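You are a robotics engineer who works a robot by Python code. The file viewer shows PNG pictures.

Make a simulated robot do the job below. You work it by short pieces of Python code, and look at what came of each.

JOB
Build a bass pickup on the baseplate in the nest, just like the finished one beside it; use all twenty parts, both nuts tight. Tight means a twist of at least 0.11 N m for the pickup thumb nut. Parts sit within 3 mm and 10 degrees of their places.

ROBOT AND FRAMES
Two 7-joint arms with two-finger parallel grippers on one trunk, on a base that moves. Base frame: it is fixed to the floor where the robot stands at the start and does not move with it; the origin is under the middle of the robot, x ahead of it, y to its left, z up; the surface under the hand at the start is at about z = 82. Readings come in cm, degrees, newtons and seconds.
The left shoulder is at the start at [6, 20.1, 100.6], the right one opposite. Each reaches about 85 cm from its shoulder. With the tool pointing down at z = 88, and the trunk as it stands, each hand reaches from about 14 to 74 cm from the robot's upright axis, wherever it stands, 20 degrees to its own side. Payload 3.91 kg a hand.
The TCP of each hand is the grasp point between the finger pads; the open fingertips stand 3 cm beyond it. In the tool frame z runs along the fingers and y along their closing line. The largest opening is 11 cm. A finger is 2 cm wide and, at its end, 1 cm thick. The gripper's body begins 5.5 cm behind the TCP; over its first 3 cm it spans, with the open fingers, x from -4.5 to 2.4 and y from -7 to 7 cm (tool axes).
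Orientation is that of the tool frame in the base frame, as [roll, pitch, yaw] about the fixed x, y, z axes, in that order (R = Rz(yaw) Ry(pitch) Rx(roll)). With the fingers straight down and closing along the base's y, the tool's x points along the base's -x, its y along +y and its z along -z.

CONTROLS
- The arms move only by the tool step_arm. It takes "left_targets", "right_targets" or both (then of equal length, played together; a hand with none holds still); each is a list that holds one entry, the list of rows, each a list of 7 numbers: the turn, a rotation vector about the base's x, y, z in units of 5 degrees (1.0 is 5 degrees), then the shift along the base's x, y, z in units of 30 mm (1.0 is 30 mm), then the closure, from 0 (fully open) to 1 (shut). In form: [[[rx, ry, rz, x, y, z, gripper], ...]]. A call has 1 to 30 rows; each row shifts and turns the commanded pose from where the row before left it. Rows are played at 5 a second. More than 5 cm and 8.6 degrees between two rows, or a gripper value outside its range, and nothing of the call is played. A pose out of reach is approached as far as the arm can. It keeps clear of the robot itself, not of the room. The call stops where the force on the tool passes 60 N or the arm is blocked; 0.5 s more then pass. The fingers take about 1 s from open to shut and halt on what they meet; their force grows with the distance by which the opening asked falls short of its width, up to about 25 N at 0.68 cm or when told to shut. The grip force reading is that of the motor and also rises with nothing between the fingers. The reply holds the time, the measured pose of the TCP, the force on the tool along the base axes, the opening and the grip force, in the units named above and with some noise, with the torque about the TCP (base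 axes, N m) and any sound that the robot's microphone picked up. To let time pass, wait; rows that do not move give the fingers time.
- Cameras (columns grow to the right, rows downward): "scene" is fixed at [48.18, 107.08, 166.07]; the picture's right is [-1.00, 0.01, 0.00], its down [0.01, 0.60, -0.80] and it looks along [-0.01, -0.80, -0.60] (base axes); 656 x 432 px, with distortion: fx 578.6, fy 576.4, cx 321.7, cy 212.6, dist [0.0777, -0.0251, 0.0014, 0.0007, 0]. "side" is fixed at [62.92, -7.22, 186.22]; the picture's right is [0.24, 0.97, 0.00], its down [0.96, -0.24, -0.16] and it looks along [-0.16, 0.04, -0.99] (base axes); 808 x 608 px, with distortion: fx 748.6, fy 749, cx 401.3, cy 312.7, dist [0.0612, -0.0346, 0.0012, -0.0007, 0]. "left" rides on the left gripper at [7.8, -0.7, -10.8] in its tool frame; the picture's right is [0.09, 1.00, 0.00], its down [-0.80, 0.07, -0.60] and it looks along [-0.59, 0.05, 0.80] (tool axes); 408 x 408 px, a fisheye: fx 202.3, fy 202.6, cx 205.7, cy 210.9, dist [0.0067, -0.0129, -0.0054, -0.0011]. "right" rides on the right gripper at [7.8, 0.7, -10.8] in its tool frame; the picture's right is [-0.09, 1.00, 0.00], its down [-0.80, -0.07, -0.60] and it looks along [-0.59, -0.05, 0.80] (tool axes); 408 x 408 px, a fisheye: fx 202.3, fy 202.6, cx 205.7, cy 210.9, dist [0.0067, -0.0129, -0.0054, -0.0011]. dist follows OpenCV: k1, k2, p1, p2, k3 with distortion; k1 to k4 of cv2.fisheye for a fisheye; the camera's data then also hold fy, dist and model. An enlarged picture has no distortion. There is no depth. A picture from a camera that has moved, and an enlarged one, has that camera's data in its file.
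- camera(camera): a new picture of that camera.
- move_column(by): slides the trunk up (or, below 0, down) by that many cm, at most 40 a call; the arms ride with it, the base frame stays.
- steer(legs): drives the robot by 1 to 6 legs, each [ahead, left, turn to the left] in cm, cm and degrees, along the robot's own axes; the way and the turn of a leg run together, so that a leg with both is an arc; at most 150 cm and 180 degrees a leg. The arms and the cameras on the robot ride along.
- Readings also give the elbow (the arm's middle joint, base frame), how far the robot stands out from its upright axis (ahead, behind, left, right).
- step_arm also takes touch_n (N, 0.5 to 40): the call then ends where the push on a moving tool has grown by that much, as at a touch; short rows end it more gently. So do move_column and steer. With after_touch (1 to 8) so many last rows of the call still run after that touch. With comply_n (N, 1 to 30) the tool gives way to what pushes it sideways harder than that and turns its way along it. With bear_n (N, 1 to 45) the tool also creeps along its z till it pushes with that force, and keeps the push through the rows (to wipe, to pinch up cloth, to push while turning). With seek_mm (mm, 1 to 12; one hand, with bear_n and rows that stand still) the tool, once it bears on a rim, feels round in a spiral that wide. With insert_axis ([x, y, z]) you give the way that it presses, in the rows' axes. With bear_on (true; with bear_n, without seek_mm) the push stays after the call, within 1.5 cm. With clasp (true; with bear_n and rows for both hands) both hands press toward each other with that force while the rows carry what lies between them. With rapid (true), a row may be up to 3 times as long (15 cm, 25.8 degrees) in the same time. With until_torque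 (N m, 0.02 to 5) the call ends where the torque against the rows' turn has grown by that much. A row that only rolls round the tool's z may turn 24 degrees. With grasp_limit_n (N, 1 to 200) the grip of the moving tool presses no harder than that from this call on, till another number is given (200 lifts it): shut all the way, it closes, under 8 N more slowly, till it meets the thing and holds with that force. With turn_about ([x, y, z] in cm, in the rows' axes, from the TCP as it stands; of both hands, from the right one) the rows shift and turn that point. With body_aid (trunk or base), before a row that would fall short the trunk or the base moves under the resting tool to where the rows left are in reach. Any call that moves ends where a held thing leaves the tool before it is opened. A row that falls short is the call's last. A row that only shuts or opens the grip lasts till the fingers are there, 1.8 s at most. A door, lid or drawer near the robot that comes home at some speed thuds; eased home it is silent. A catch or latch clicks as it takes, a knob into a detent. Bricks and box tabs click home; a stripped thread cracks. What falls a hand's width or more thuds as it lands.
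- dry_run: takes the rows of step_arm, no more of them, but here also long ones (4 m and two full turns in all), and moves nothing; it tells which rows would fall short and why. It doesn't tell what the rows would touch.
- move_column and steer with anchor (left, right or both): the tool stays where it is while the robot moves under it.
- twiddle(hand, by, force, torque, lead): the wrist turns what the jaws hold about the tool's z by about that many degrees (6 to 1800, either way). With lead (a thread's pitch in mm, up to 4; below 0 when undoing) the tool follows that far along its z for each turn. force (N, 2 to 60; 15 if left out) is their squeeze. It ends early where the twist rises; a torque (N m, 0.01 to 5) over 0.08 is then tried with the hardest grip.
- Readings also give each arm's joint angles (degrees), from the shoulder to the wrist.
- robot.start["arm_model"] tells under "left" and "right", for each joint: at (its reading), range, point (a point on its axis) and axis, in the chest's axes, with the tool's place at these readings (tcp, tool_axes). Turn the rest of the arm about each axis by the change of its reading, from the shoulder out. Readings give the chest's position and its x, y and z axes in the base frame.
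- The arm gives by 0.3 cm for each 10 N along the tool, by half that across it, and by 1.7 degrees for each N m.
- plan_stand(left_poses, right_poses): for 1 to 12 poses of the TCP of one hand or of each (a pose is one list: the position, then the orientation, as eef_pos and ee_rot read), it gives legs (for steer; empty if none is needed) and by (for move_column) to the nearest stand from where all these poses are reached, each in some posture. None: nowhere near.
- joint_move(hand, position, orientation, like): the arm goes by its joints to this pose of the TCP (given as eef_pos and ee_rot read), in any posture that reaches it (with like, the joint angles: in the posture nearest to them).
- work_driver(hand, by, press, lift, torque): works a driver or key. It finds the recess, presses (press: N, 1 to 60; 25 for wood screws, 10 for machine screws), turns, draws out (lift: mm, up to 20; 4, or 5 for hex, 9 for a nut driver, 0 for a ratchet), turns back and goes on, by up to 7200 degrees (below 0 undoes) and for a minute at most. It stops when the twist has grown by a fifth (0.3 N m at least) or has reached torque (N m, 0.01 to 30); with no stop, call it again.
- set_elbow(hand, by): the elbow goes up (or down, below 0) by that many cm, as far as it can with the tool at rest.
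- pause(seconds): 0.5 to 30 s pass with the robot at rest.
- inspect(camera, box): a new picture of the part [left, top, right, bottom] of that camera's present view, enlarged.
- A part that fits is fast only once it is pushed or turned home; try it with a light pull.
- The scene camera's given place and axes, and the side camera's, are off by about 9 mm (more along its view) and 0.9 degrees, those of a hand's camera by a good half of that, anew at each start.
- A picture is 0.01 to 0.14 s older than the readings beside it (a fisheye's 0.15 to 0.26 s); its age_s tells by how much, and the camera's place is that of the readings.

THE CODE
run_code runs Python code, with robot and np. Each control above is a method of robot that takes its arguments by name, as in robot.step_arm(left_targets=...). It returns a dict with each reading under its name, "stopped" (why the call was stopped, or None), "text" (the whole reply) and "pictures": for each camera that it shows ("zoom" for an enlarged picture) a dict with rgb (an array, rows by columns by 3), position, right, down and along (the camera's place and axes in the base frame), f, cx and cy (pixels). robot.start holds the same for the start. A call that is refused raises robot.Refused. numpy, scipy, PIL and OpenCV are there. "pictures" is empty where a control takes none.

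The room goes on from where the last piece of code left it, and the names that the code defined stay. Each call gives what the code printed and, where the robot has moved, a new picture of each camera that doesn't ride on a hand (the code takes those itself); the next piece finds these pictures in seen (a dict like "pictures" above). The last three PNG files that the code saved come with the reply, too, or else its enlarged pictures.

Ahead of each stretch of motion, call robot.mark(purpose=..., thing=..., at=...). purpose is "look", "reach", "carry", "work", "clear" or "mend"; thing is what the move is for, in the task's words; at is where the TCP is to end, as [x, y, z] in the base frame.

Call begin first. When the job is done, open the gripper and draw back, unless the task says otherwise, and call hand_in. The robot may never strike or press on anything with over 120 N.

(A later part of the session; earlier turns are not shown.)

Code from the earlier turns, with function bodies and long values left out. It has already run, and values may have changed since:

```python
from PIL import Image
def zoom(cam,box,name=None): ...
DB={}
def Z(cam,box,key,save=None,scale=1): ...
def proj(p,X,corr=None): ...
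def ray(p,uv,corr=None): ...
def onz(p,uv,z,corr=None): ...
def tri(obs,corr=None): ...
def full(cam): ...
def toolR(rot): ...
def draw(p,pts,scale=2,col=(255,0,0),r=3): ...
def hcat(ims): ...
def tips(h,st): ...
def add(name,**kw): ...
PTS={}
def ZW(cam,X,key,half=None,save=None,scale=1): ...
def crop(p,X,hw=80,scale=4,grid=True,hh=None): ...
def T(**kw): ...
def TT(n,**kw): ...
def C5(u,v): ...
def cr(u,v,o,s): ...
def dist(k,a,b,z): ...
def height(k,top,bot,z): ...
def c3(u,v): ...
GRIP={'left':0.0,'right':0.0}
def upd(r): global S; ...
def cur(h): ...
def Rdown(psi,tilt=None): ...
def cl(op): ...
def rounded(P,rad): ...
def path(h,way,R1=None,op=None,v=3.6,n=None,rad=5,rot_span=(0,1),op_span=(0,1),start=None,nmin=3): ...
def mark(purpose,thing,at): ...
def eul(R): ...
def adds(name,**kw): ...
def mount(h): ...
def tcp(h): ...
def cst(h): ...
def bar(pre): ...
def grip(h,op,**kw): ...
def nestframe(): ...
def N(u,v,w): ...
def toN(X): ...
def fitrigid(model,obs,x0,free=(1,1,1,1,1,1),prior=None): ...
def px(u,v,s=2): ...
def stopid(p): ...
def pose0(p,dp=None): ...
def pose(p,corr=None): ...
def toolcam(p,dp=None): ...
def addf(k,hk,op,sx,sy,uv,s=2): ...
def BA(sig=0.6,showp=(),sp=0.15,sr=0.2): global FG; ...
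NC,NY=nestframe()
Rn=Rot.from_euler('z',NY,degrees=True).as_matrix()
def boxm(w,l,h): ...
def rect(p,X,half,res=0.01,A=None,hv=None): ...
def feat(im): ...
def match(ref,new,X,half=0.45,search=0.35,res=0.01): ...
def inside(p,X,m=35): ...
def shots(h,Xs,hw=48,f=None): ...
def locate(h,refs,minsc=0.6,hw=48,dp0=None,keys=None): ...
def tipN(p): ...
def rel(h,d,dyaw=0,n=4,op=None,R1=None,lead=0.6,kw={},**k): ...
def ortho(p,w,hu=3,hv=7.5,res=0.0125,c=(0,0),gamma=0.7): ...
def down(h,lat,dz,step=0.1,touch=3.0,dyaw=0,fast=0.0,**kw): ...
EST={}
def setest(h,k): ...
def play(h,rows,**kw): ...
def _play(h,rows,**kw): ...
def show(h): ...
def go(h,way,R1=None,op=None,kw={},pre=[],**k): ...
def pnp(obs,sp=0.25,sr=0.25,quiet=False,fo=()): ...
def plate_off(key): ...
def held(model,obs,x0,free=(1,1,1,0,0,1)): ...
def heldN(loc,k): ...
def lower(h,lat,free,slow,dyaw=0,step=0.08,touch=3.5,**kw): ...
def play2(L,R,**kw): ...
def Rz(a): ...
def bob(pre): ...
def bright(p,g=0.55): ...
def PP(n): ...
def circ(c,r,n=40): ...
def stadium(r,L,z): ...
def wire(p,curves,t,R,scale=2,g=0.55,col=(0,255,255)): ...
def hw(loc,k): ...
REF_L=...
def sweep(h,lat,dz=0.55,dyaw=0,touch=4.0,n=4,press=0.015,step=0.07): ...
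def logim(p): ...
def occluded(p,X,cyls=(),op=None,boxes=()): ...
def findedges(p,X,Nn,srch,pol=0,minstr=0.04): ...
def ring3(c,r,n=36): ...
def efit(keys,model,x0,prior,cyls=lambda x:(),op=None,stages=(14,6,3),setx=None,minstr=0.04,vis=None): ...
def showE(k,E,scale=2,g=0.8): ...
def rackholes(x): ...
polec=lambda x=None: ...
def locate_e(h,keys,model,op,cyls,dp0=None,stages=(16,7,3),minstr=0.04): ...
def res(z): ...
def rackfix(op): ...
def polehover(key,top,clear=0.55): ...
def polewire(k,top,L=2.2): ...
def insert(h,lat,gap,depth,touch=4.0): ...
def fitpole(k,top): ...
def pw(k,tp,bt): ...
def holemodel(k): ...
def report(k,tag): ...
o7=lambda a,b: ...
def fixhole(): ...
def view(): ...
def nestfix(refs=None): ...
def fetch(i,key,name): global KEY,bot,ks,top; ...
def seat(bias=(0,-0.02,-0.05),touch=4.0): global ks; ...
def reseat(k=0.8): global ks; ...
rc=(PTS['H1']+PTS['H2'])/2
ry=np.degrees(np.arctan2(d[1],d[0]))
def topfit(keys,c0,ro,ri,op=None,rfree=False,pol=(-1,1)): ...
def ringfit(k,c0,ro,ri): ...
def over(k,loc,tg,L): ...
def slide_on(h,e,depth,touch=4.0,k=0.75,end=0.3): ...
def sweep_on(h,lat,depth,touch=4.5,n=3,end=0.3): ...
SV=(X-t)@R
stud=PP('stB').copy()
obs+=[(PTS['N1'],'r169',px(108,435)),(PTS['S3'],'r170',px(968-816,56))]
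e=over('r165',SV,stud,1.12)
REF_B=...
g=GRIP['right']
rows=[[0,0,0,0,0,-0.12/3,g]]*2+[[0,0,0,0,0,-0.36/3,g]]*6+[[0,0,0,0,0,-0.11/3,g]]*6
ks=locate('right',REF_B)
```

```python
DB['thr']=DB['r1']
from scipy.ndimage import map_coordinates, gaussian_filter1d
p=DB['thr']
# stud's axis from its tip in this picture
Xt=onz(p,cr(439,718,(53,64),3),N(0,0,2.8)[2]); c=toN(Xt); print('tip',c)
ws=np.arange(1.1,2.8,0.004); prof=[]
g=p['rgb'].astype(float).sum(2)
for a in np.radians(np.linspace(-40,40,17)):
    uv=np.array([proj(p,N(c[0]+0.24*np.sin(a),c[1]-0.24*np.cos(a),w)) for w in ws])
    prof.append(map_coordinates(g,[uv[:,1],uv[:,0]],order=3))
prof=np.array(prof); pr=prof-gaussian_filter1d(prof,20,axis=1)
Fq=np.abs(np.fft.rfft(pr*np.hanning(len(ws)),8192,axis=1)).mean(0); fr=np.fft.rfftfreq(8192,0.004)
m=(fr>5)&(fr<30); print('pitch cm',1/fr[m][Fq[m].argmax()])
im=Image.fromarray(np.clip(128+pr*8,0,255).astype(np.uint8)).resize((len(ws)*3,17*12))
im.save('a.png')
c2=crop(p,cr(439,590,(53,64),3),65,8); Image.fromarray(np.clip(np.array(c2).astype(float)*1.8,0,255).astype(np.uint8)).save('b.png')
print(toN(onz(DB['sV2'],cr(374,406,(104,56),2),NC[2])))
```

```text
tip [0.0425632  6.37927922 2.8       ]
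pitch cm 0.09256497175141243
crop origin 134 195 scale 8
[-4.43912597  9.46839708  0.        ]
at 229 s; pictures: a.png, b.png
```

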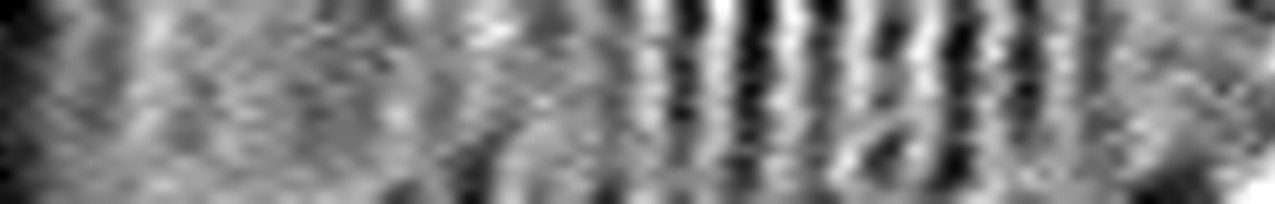

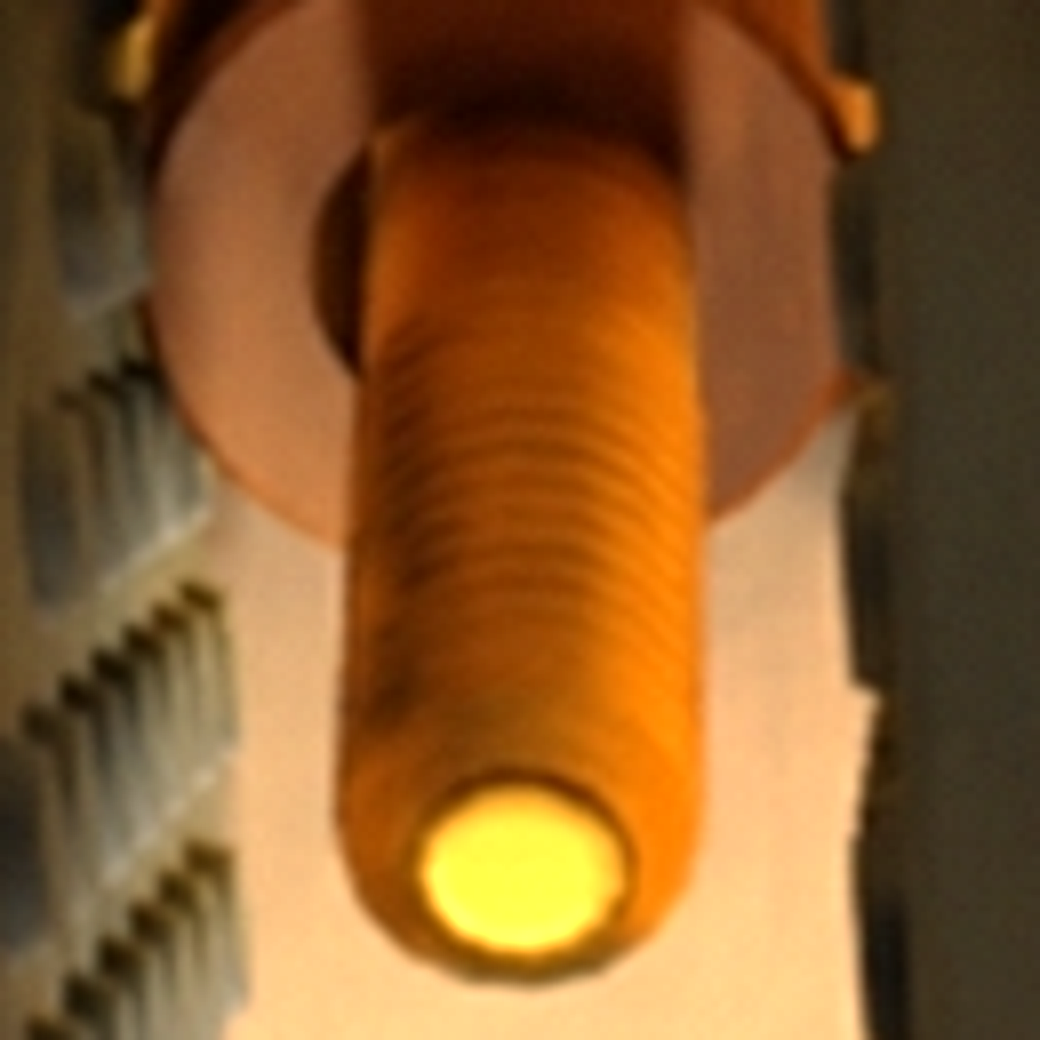

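```python
setest('right',ks[0]); e=toN(EST['right']); print(e)
n2=toN(PTS['N2'])
tg=N(n2[0],n2[1],-0.58-0.1+3)
mark('clear','sleeve',N(e[0],e[1],7.2))
grip('right',2.6)
mark('reach','thumb nut',tg)
r=go('right',[N(e[0],e[1],7.4),N(n2[0],n2[1],7.4),tg],rad=1.6,v=3.2)
k2=shots('right',[PTS['N2'],PTS['S2'],PTS['N1'],PTS['S4'],PTS['S1']],hw=40)
ims=[draw(DB[k],[PTS[n] for n in('S2','S4','N2','N1','S1','S3','stB','K1')],scale=2) for k in k2]
print(k2); hcat(ims[:2]).save('a.png'); hcat(ims[2:4]).save('b.png'); draw(full('right'),[PTS['N2']],scale=2).save('c.png')
```

```text
[0.08255844 6.69293233 3.36778106]
right t 229.8 pos [51.21, -5.3, 86.61] rot [-179.9, 0.0, -86.3] F [-0.24, -0.5, 0.15] Tq [0.0, -0.03, 0.02] open 2.6 gf 0.1 |  []
right t 232.1 pos [42.67, -9.25, 85.54] rot [-179.9, 0.0, -86.3] F [-0.4, -0.1, 0.2] Tq [-0.01, 0.03, 0.02] open 2.6 gf 0.1 |  []
['r183', 'r184', 'r185', 'r186', 'r187']
at 232 s; pictures: scene, side, a.png, b.png, c.png
```

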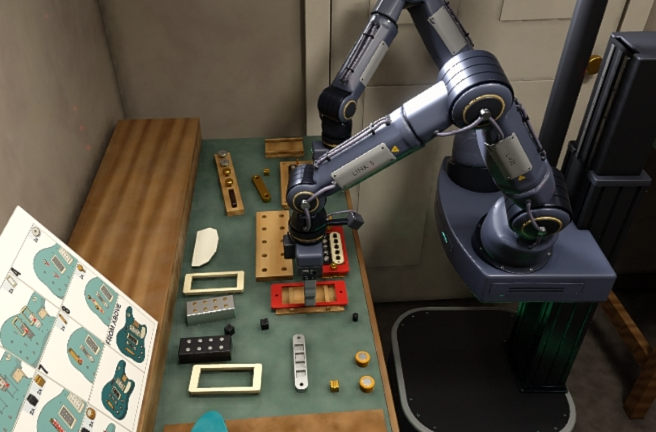

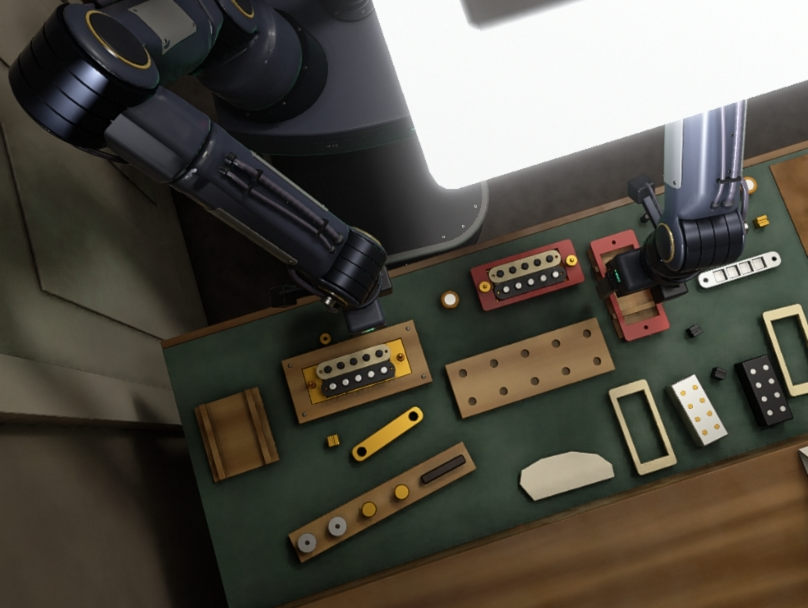

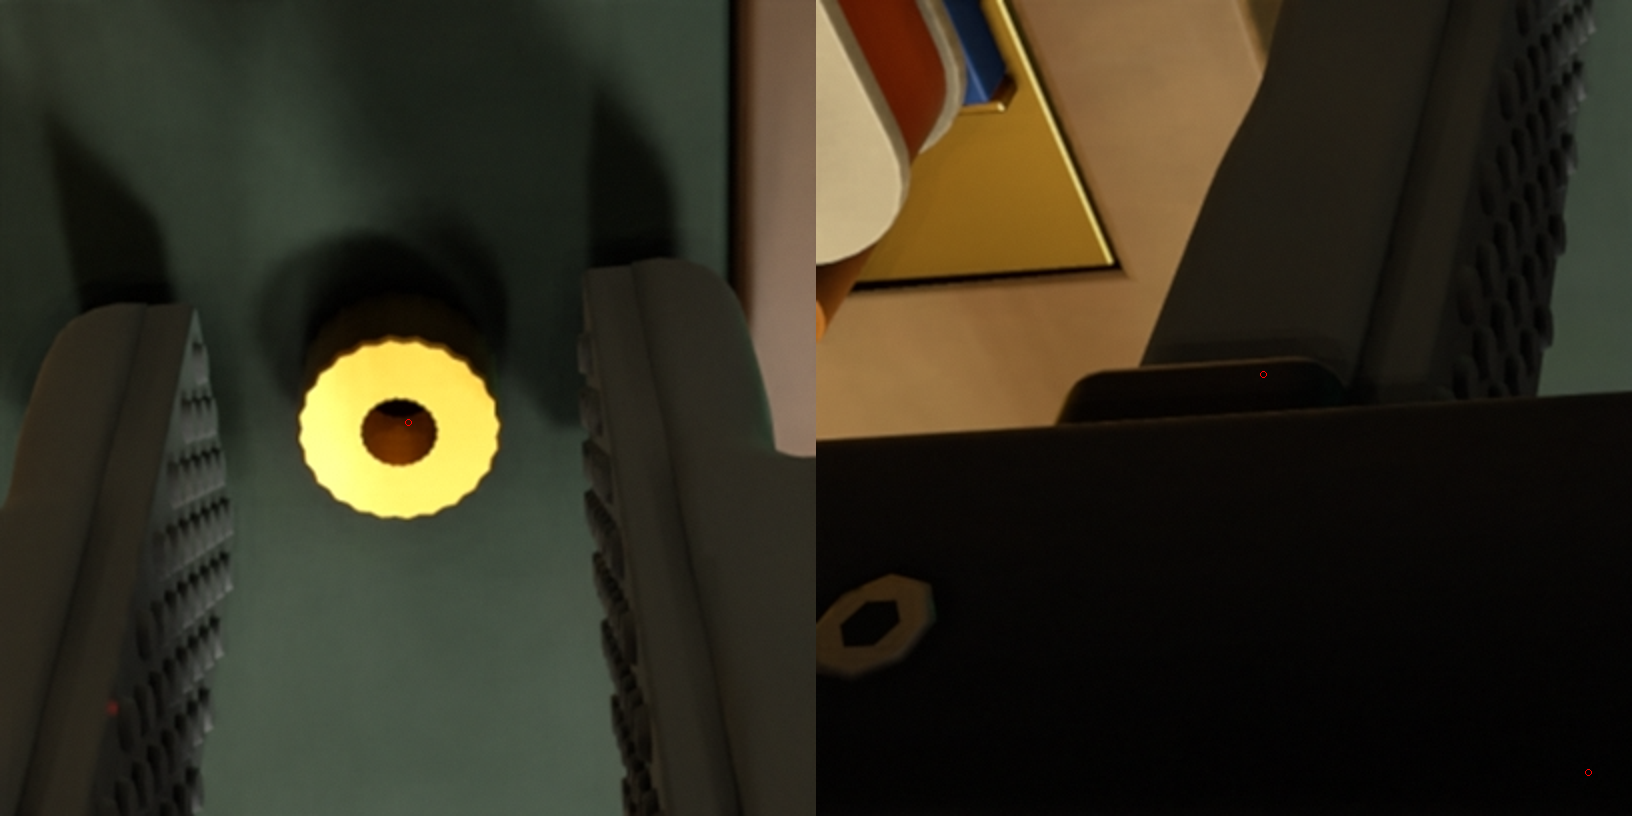

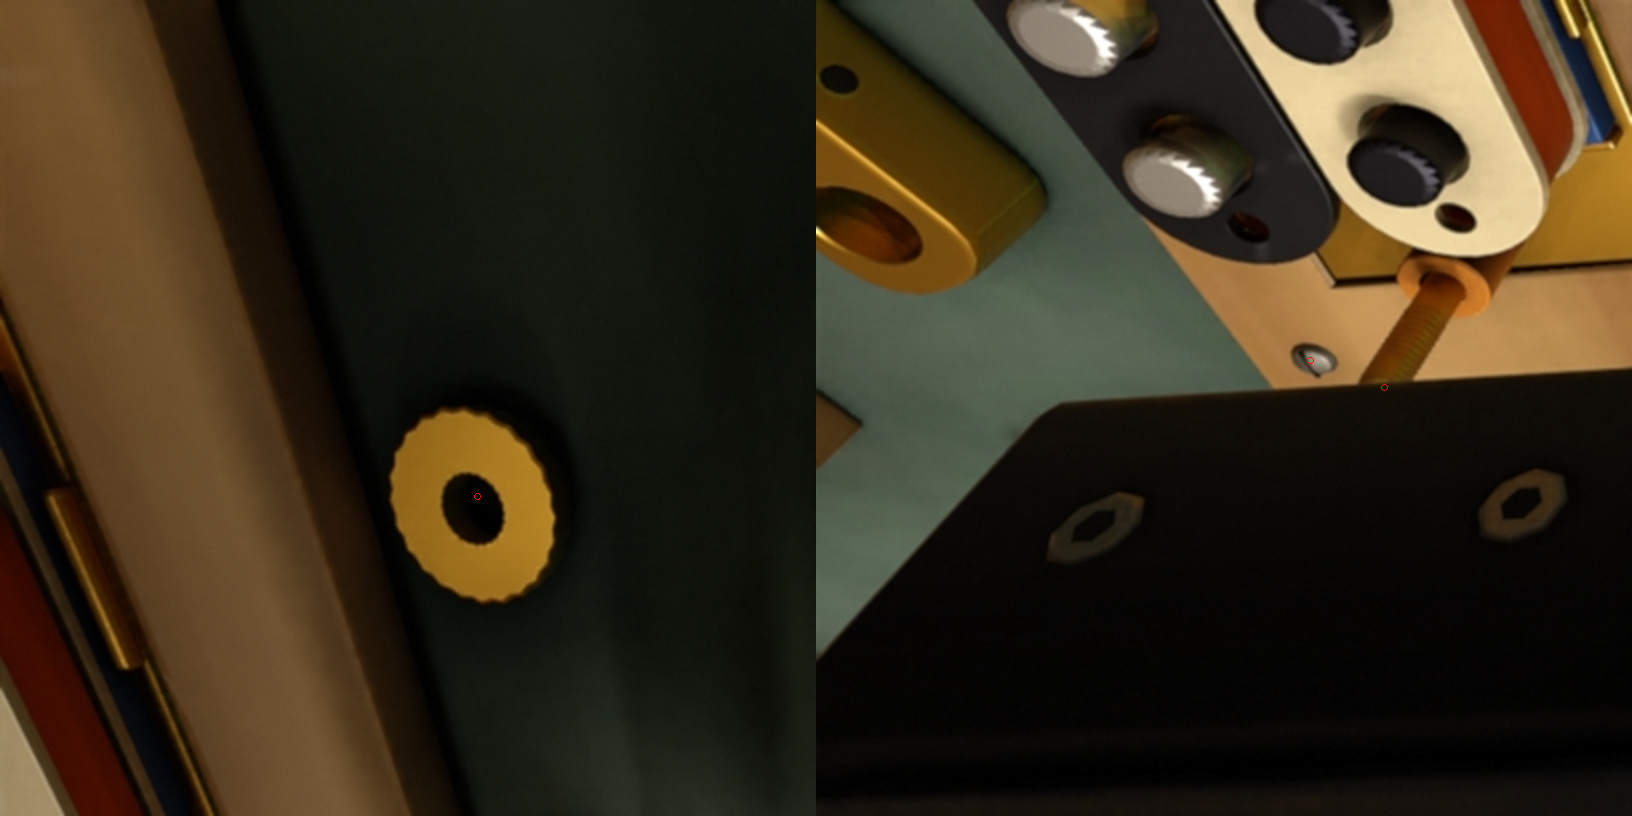

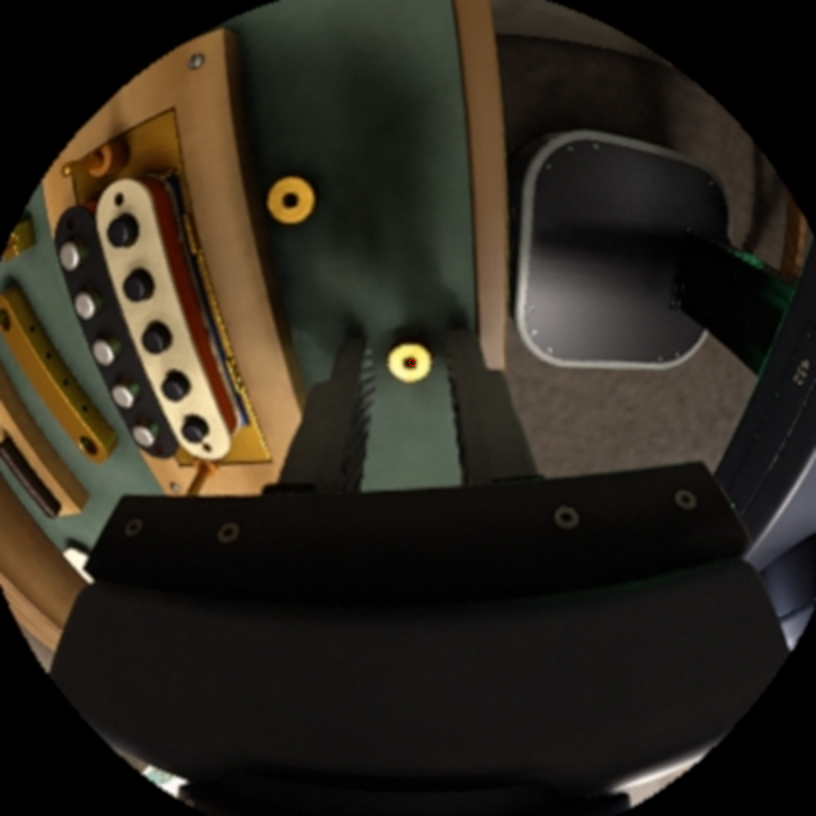

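```python
ZW('side',NC,'sideW'); print(plate_off('sideW'))
kp=shots('right',[N(0,-2.7,2.3),N(0,2.2,2.3)],hw=44)
poles=[N(u,v,2.31) for u in(-1.17,1.22) for v in(-3.58,-1.79,0,1.79,3.58)]
obs=[(PTS['N2'],'r183',px(399,431)),(PTS['N1'],'r185',px(472,509)),(PTS['S4'],'r186',px(498,360))]
pnp(obs)
hcat([draw(DB[k],poles+[PTS['stA']],scale=2) for k in kp]).save('a.png')
draw(DB['r187'],[PTS['S1']],scale=2).save('b.png'); print(kp)
```

```text
[[ 0.025  0.014  0.907]
 [ 0.046  0.031  0.955]
 [-0.004  0.009  0.62 ]
 [ 0.016  0.004  0.692]
 [ 0.004  0.042  0.644]
 [ 0.026  0.021  0.712]]
pnp n 3 err [0.1 0.2 0.2] dp [ 0.13 -0.2  -0.1 ] [-0.13 -0.12  0.03]
['r188', 'r189']
at 232 s; pictures: a.png, b.png
```

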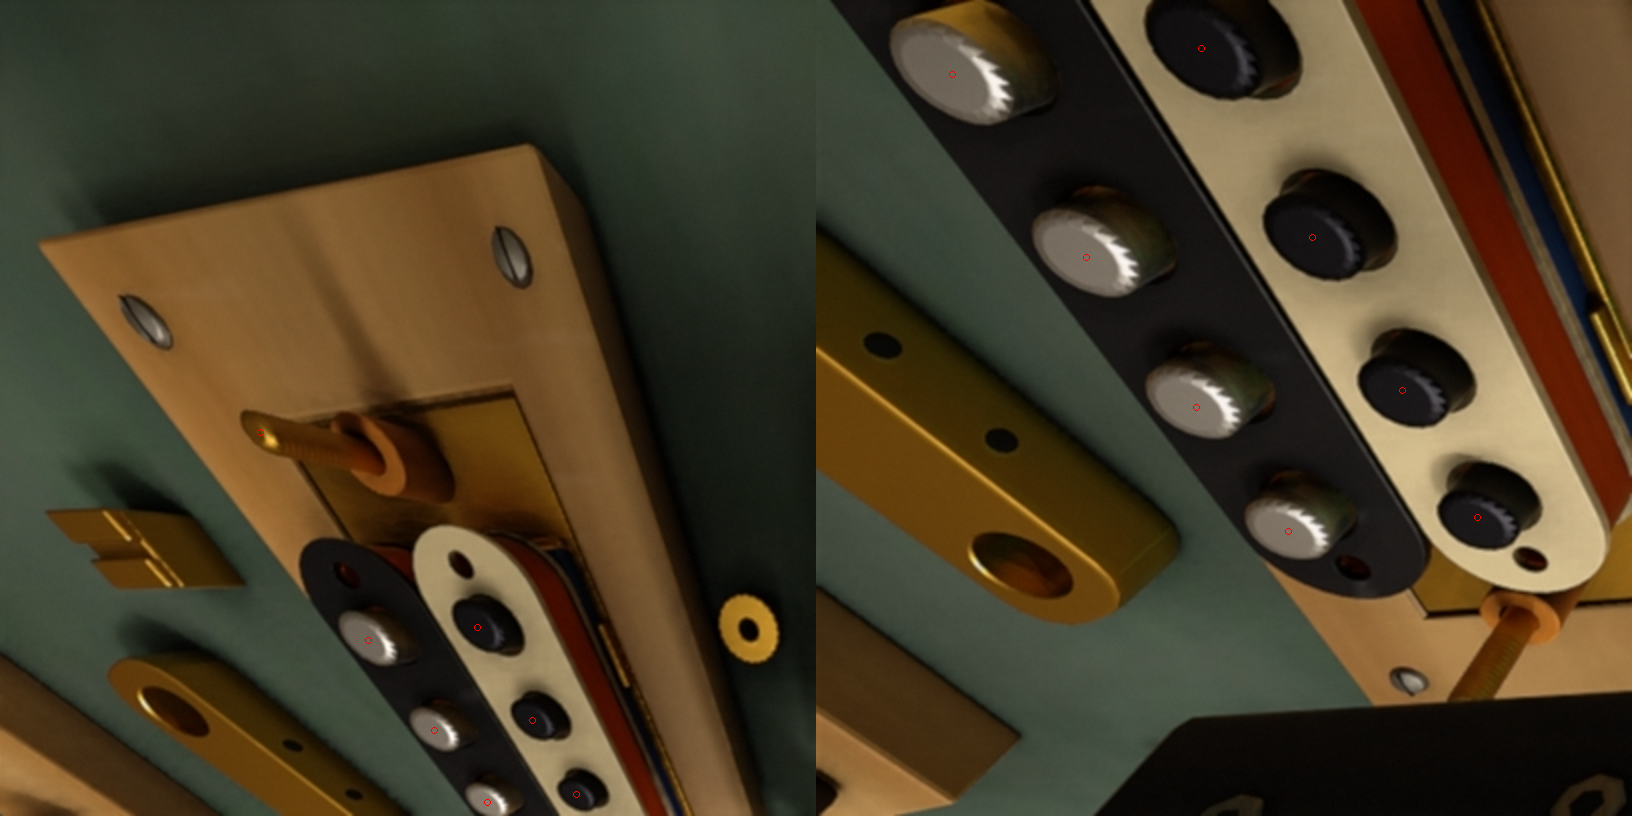

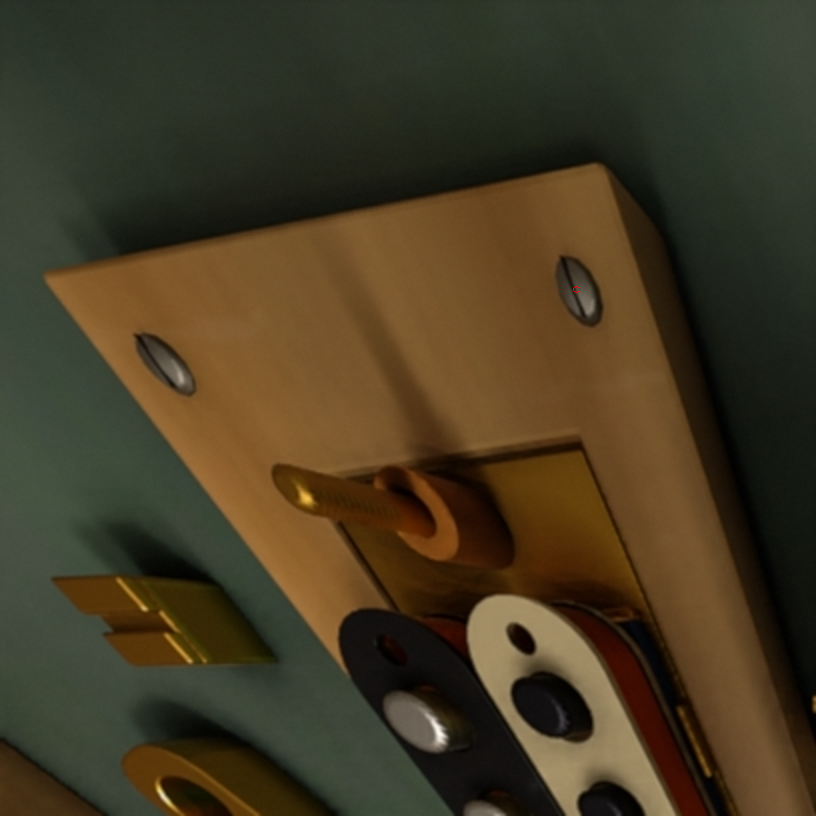

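```python
PO=np.array([0.03,0.022,0])
obs+=[(PTS['S1'],'r187',px(578,290)),(PTS['S3'],'r187',px(164,364))]
pnp(obs)
t,R=toolcam(DB['r183']); print(tipN(DB['r183']))
X=onz(DB['r183'],px(399,431),PTS['N2'][2]); print('nut in tool',(X-t)@R, toN(X))
a=onz(DB['r183'],px(298,431),PTS['N2'][2]); b=onz(DB['r183'],px(501,431),PTS['N2'][2]); print('dia',np.linalg.norm(a-b))
a=onz(DB['r183'],px(361,431),PTS['N2'][2]); b=onz(DB['r183'],px(438,431),PTS['N2'][2]); print('hole',np.linalg.norm(a-b))
REF_N2=[(PTS['N1'],'r185',0.5),(PTS['S4'],'r186',0.4),(PTS['S1'],'r187',0.45),(PTS['S3'],'r187',0.45),(PTS['N2'],'r183',0.45)]
```

```text
pnp n 5 err [0.2 0.6 0.4 0.5 0.2] dp [ 0.12 -0.14 -0.05] [-0.11 -0.12  0.04]
(array([-8.79029245,  3.27869562, -0.766362  ]), array([-179.81354754,    0.46830557,  -86.39178034]))
nut in tool [-0.07440812 -0.02606545  2.82018955] [-8.76457932  3.3515491  -0.58586552]
dia 1.4871381844679408
hole 0.5640868019647076
at 232 s; pictures: none, as the robot has not moved
```

```python
setest('right','r183')
d=Rn@[0.02,0.065,-0.24]
mark('reach','thumb nut',EST['right']+d)
r=play('right',[[0,0,0,*(d*0.6/3),cl(2.2)],[0,0,0,*(d*0.4/3),cl(2.2)],[0,0,0,0,0,0,1.0]],grasp_limit_n=15)
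ks=locate('right',REF_N2[:4])
ZW('right',PTS['N2'],'n2')
t,R=toolcam(DB['n2']); print(tipN(DB['n2']), (PTS['N2']-t)@R)
draw(DB['n2'],[PTS['N2']],scale=3).save('a.png')
```

```text
right t 233.8 pos [42.76, -9.13, 85.38] rot [-179.7, 0.3, -86.4] F [0.3, 0.4, 0.4] Tq [-0.01, -0.02, 0.02] open 1.38 gf 14.2 |  []
pnp n 4 err [0.1 0.1 0.2 0.2] dp [-0.25 -0.13  0.03] [-0.1  -0.17  0.06]
scores [0.99, 0.91, 0.99, 0.97]
(array([-8.66063981,  3.34529462, -1.01001695]), array([-179.5451446 ,    0.39088184,  -86.33970619])) [-0.00511627  0.10065698  2.57506114]
at 234 s; pictures: scene, side, a.png
```

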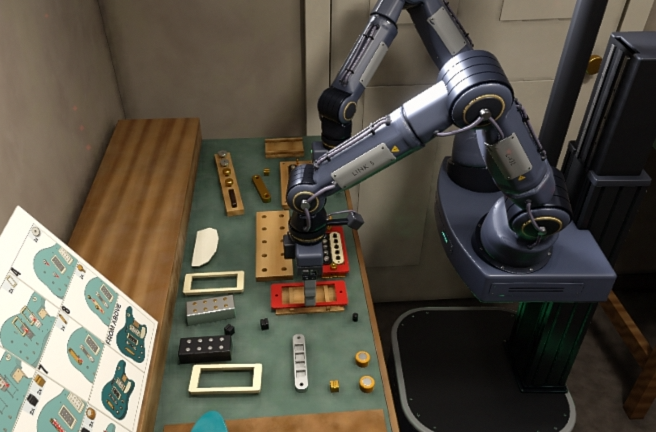

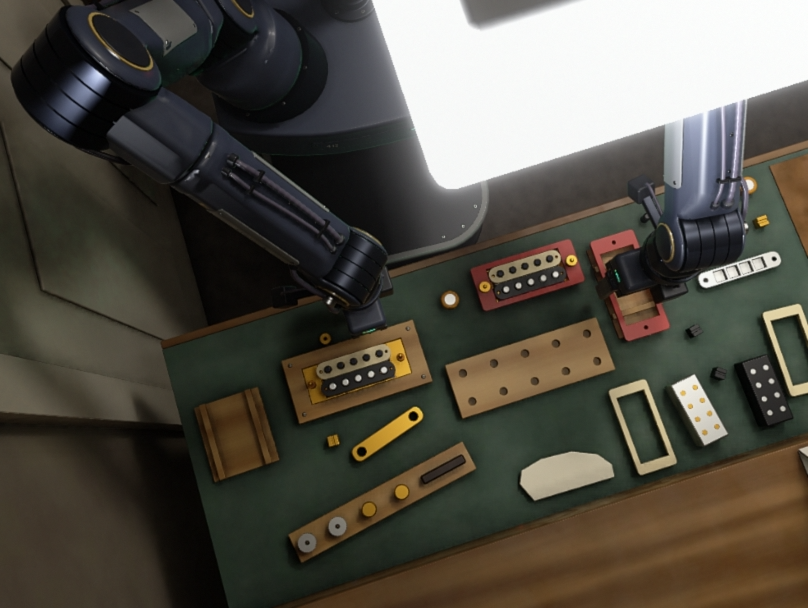

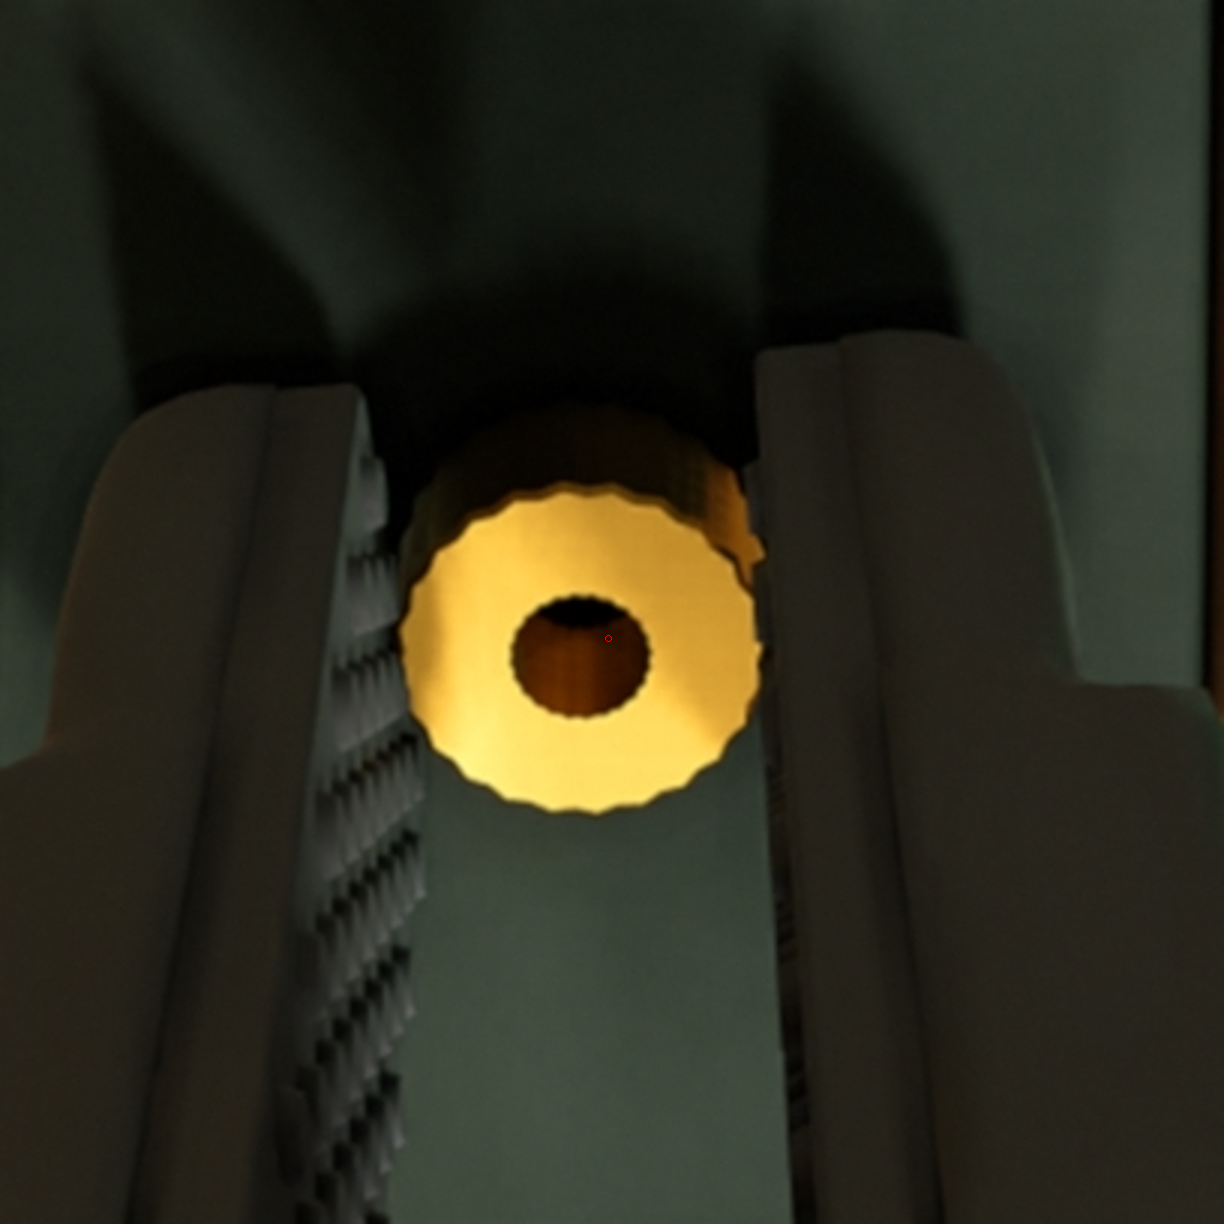

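```python
X=onz(DB['n2'],px(581,656,3),PTS['N2'][2]); NT=(X-t)@R; print('nut in tool',NT)
setest('right','n2')
fl=full('left'); pose0(fl)
print([(toN(a).round(2),b,c) for a,b,c in REF_L]); print(rc,ry)
draw(fl,[PTS['H1'],PTS['H2'],rc],scale=3).save('a.png')
ZW('side',rc,'sring'); crop(DB['sring'],rc,400,2,hh=300).save('b.png')
ZW('scene',rc,'cring'); draw(DB['cring'],[rc],scale=2).save('c.png')
```

```text
nut in tool [-0.07504889 -0.01637343  2.57646734]
[(array([-3.48, -8.48,  0.1 ]), 'L3_e', 0.45), (array([-3.48,  8.48,  0.1 ]), 'L3_f', 0.45), (array([-5.67, -2.86, -0.57]), 'L3_e', 0.5), (array([-2.61, 11.64, -0.15]), 'L3_f', 0.35), (array([-4.27, -9.27,  0.  ]), 'L3_e', 0.4), (array([-4.27,  9.27,  0.  ]), 'L3_f', 0.4)]
[48.93534434 27.50559514 83.92414274] 3.6404178043593958
crop origin 7 3 scale 2
at 234 s; pictures: a.png, b.png, c.png
```

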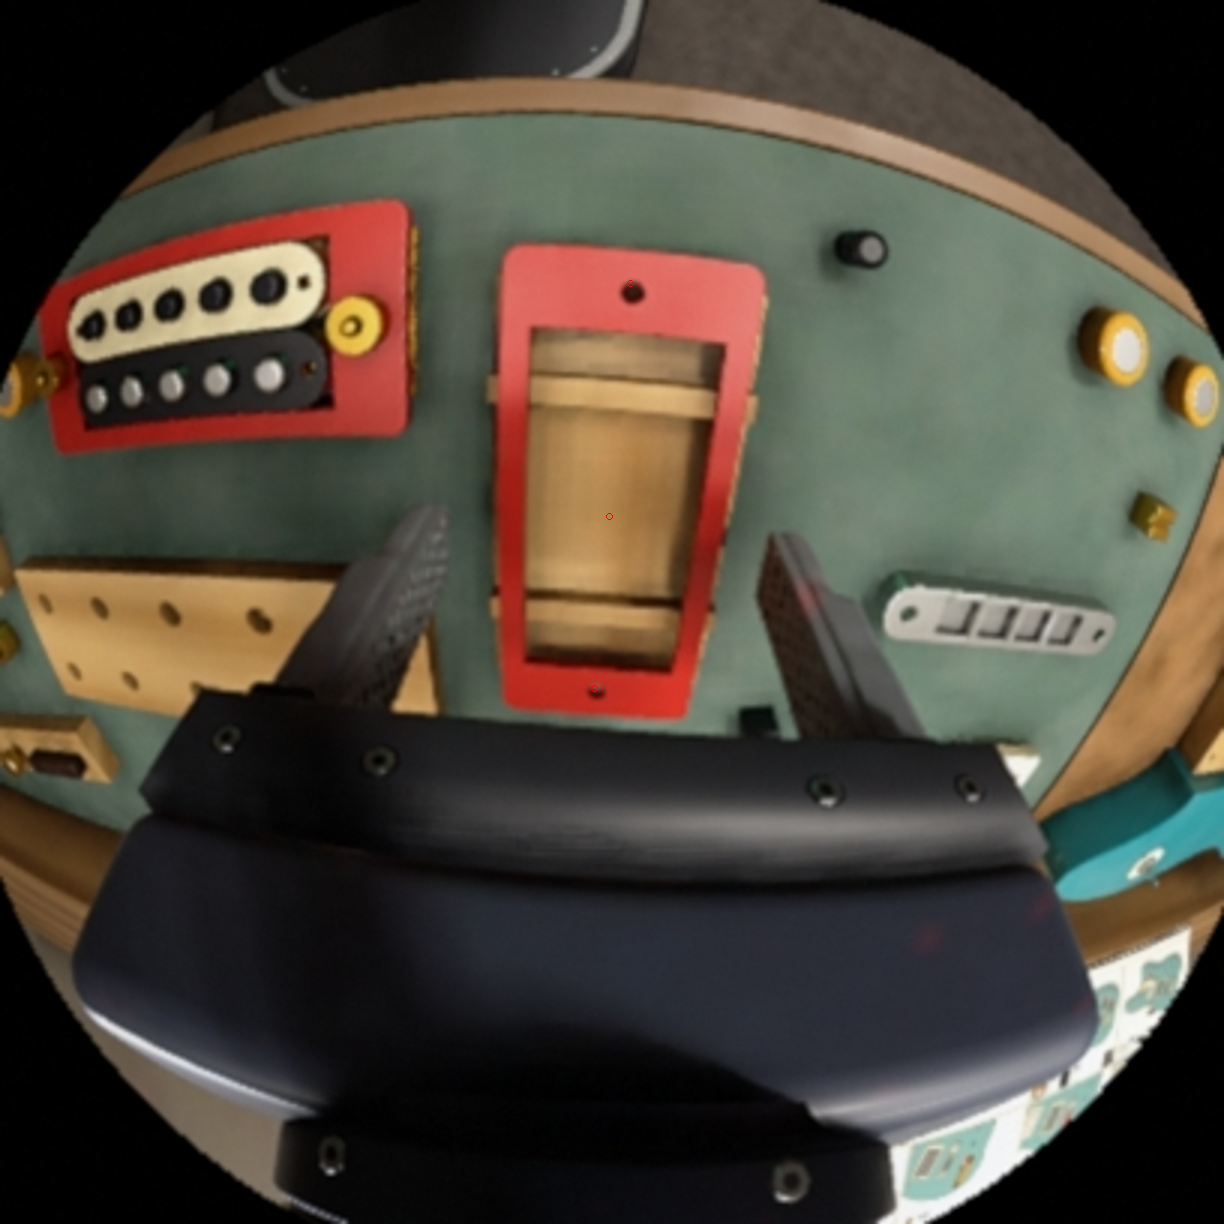

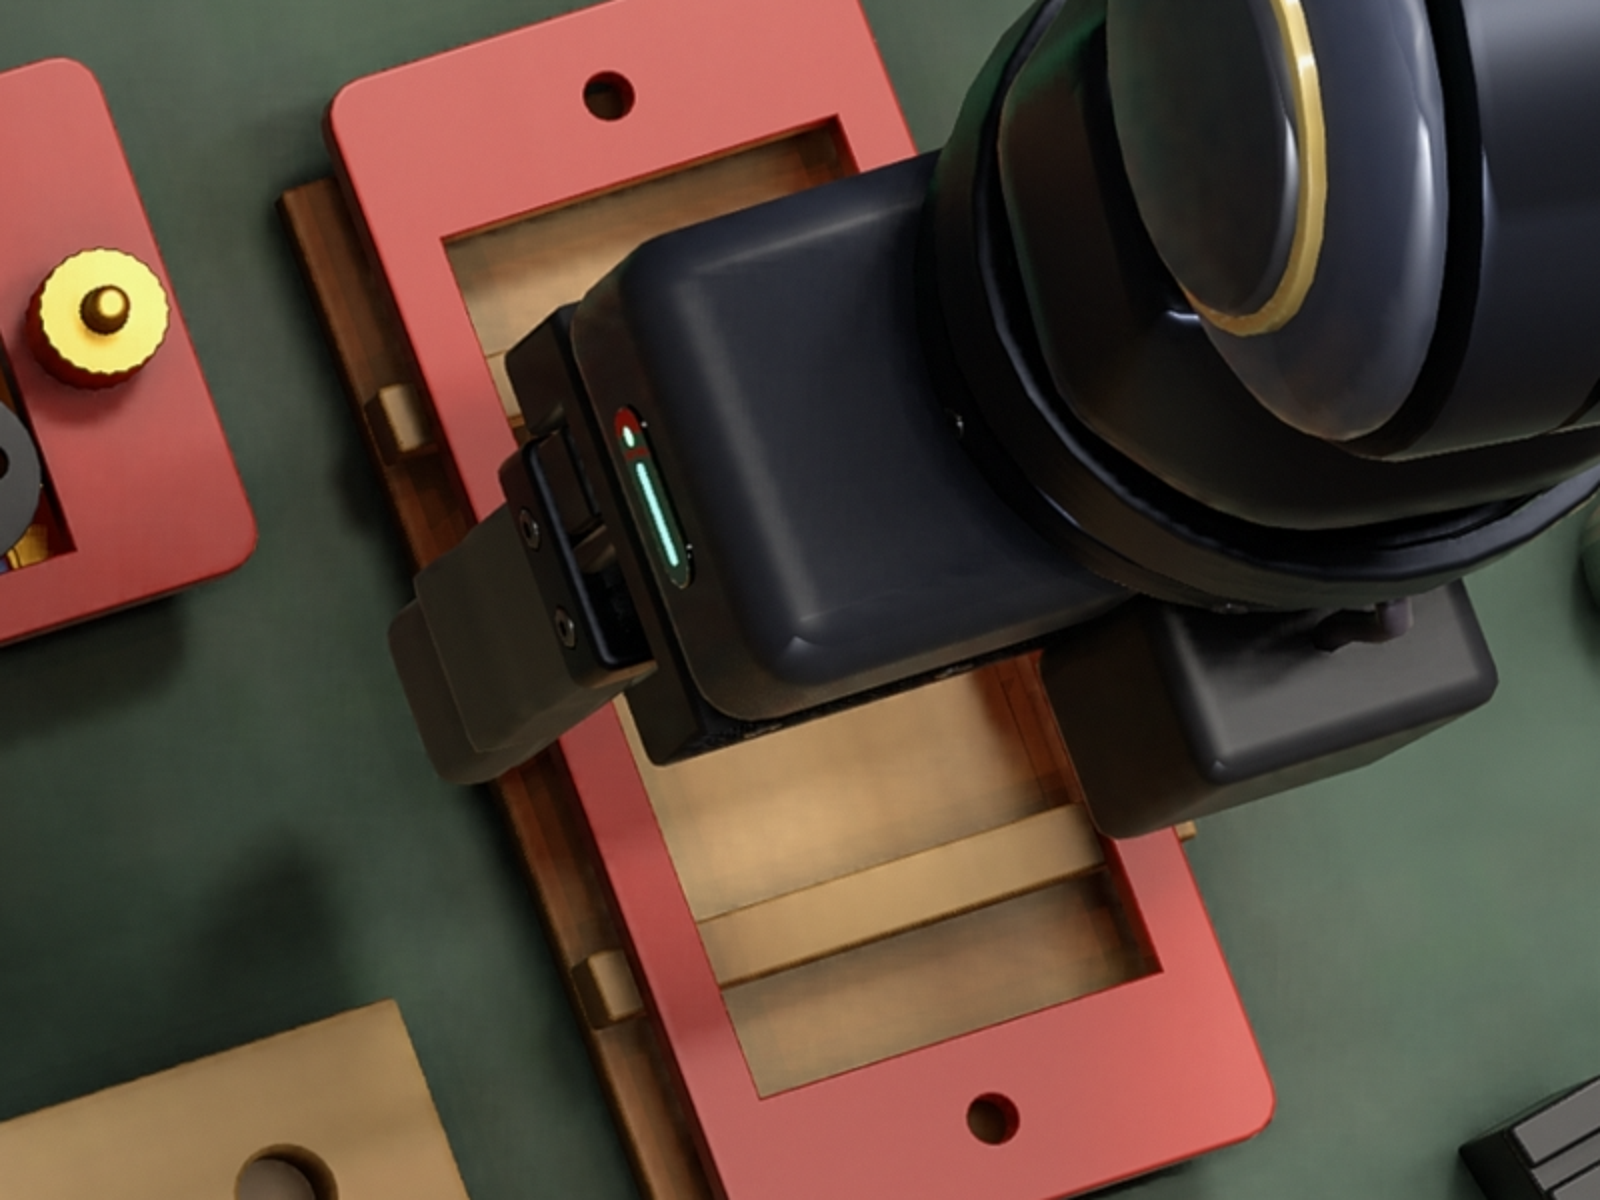

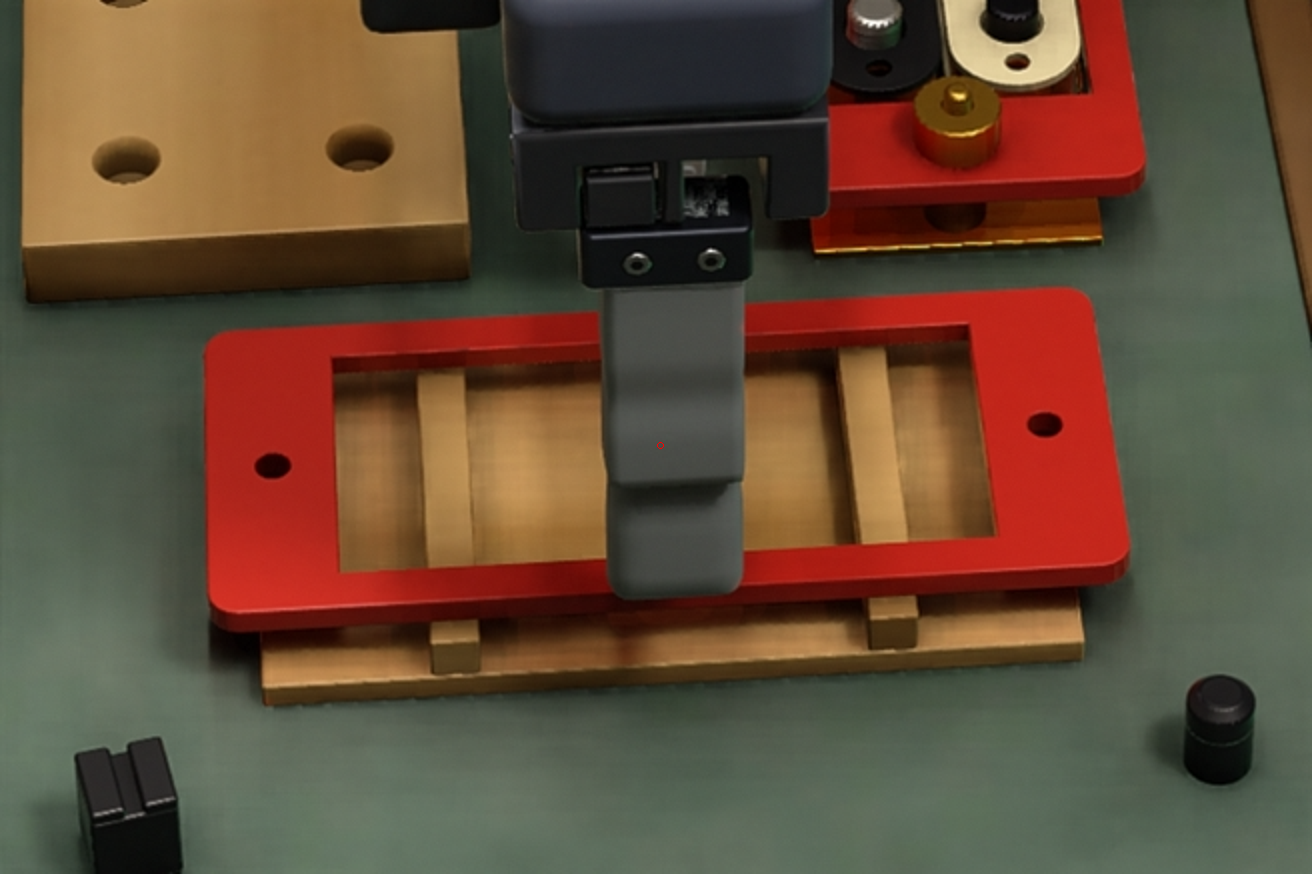

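```python
names=['H1','H2','P4','P9','K2','K3','M4','P3','P8']
k2=shots('left',[PTS[n] for n in ['H1','H2','P4','K2']],hw=44,f=fl)
ims=[draw(DB[k],[PTS[n] for n in names],scale=2) for k in k2]
print(k2); hcat(ims[:2]).save('a.png'); hcat(ims[2:4]).save('b.png')
```

```text
['l193', 'l194', 'l195', 'l196']
at 234 s; pictures: a.png, b.png
```

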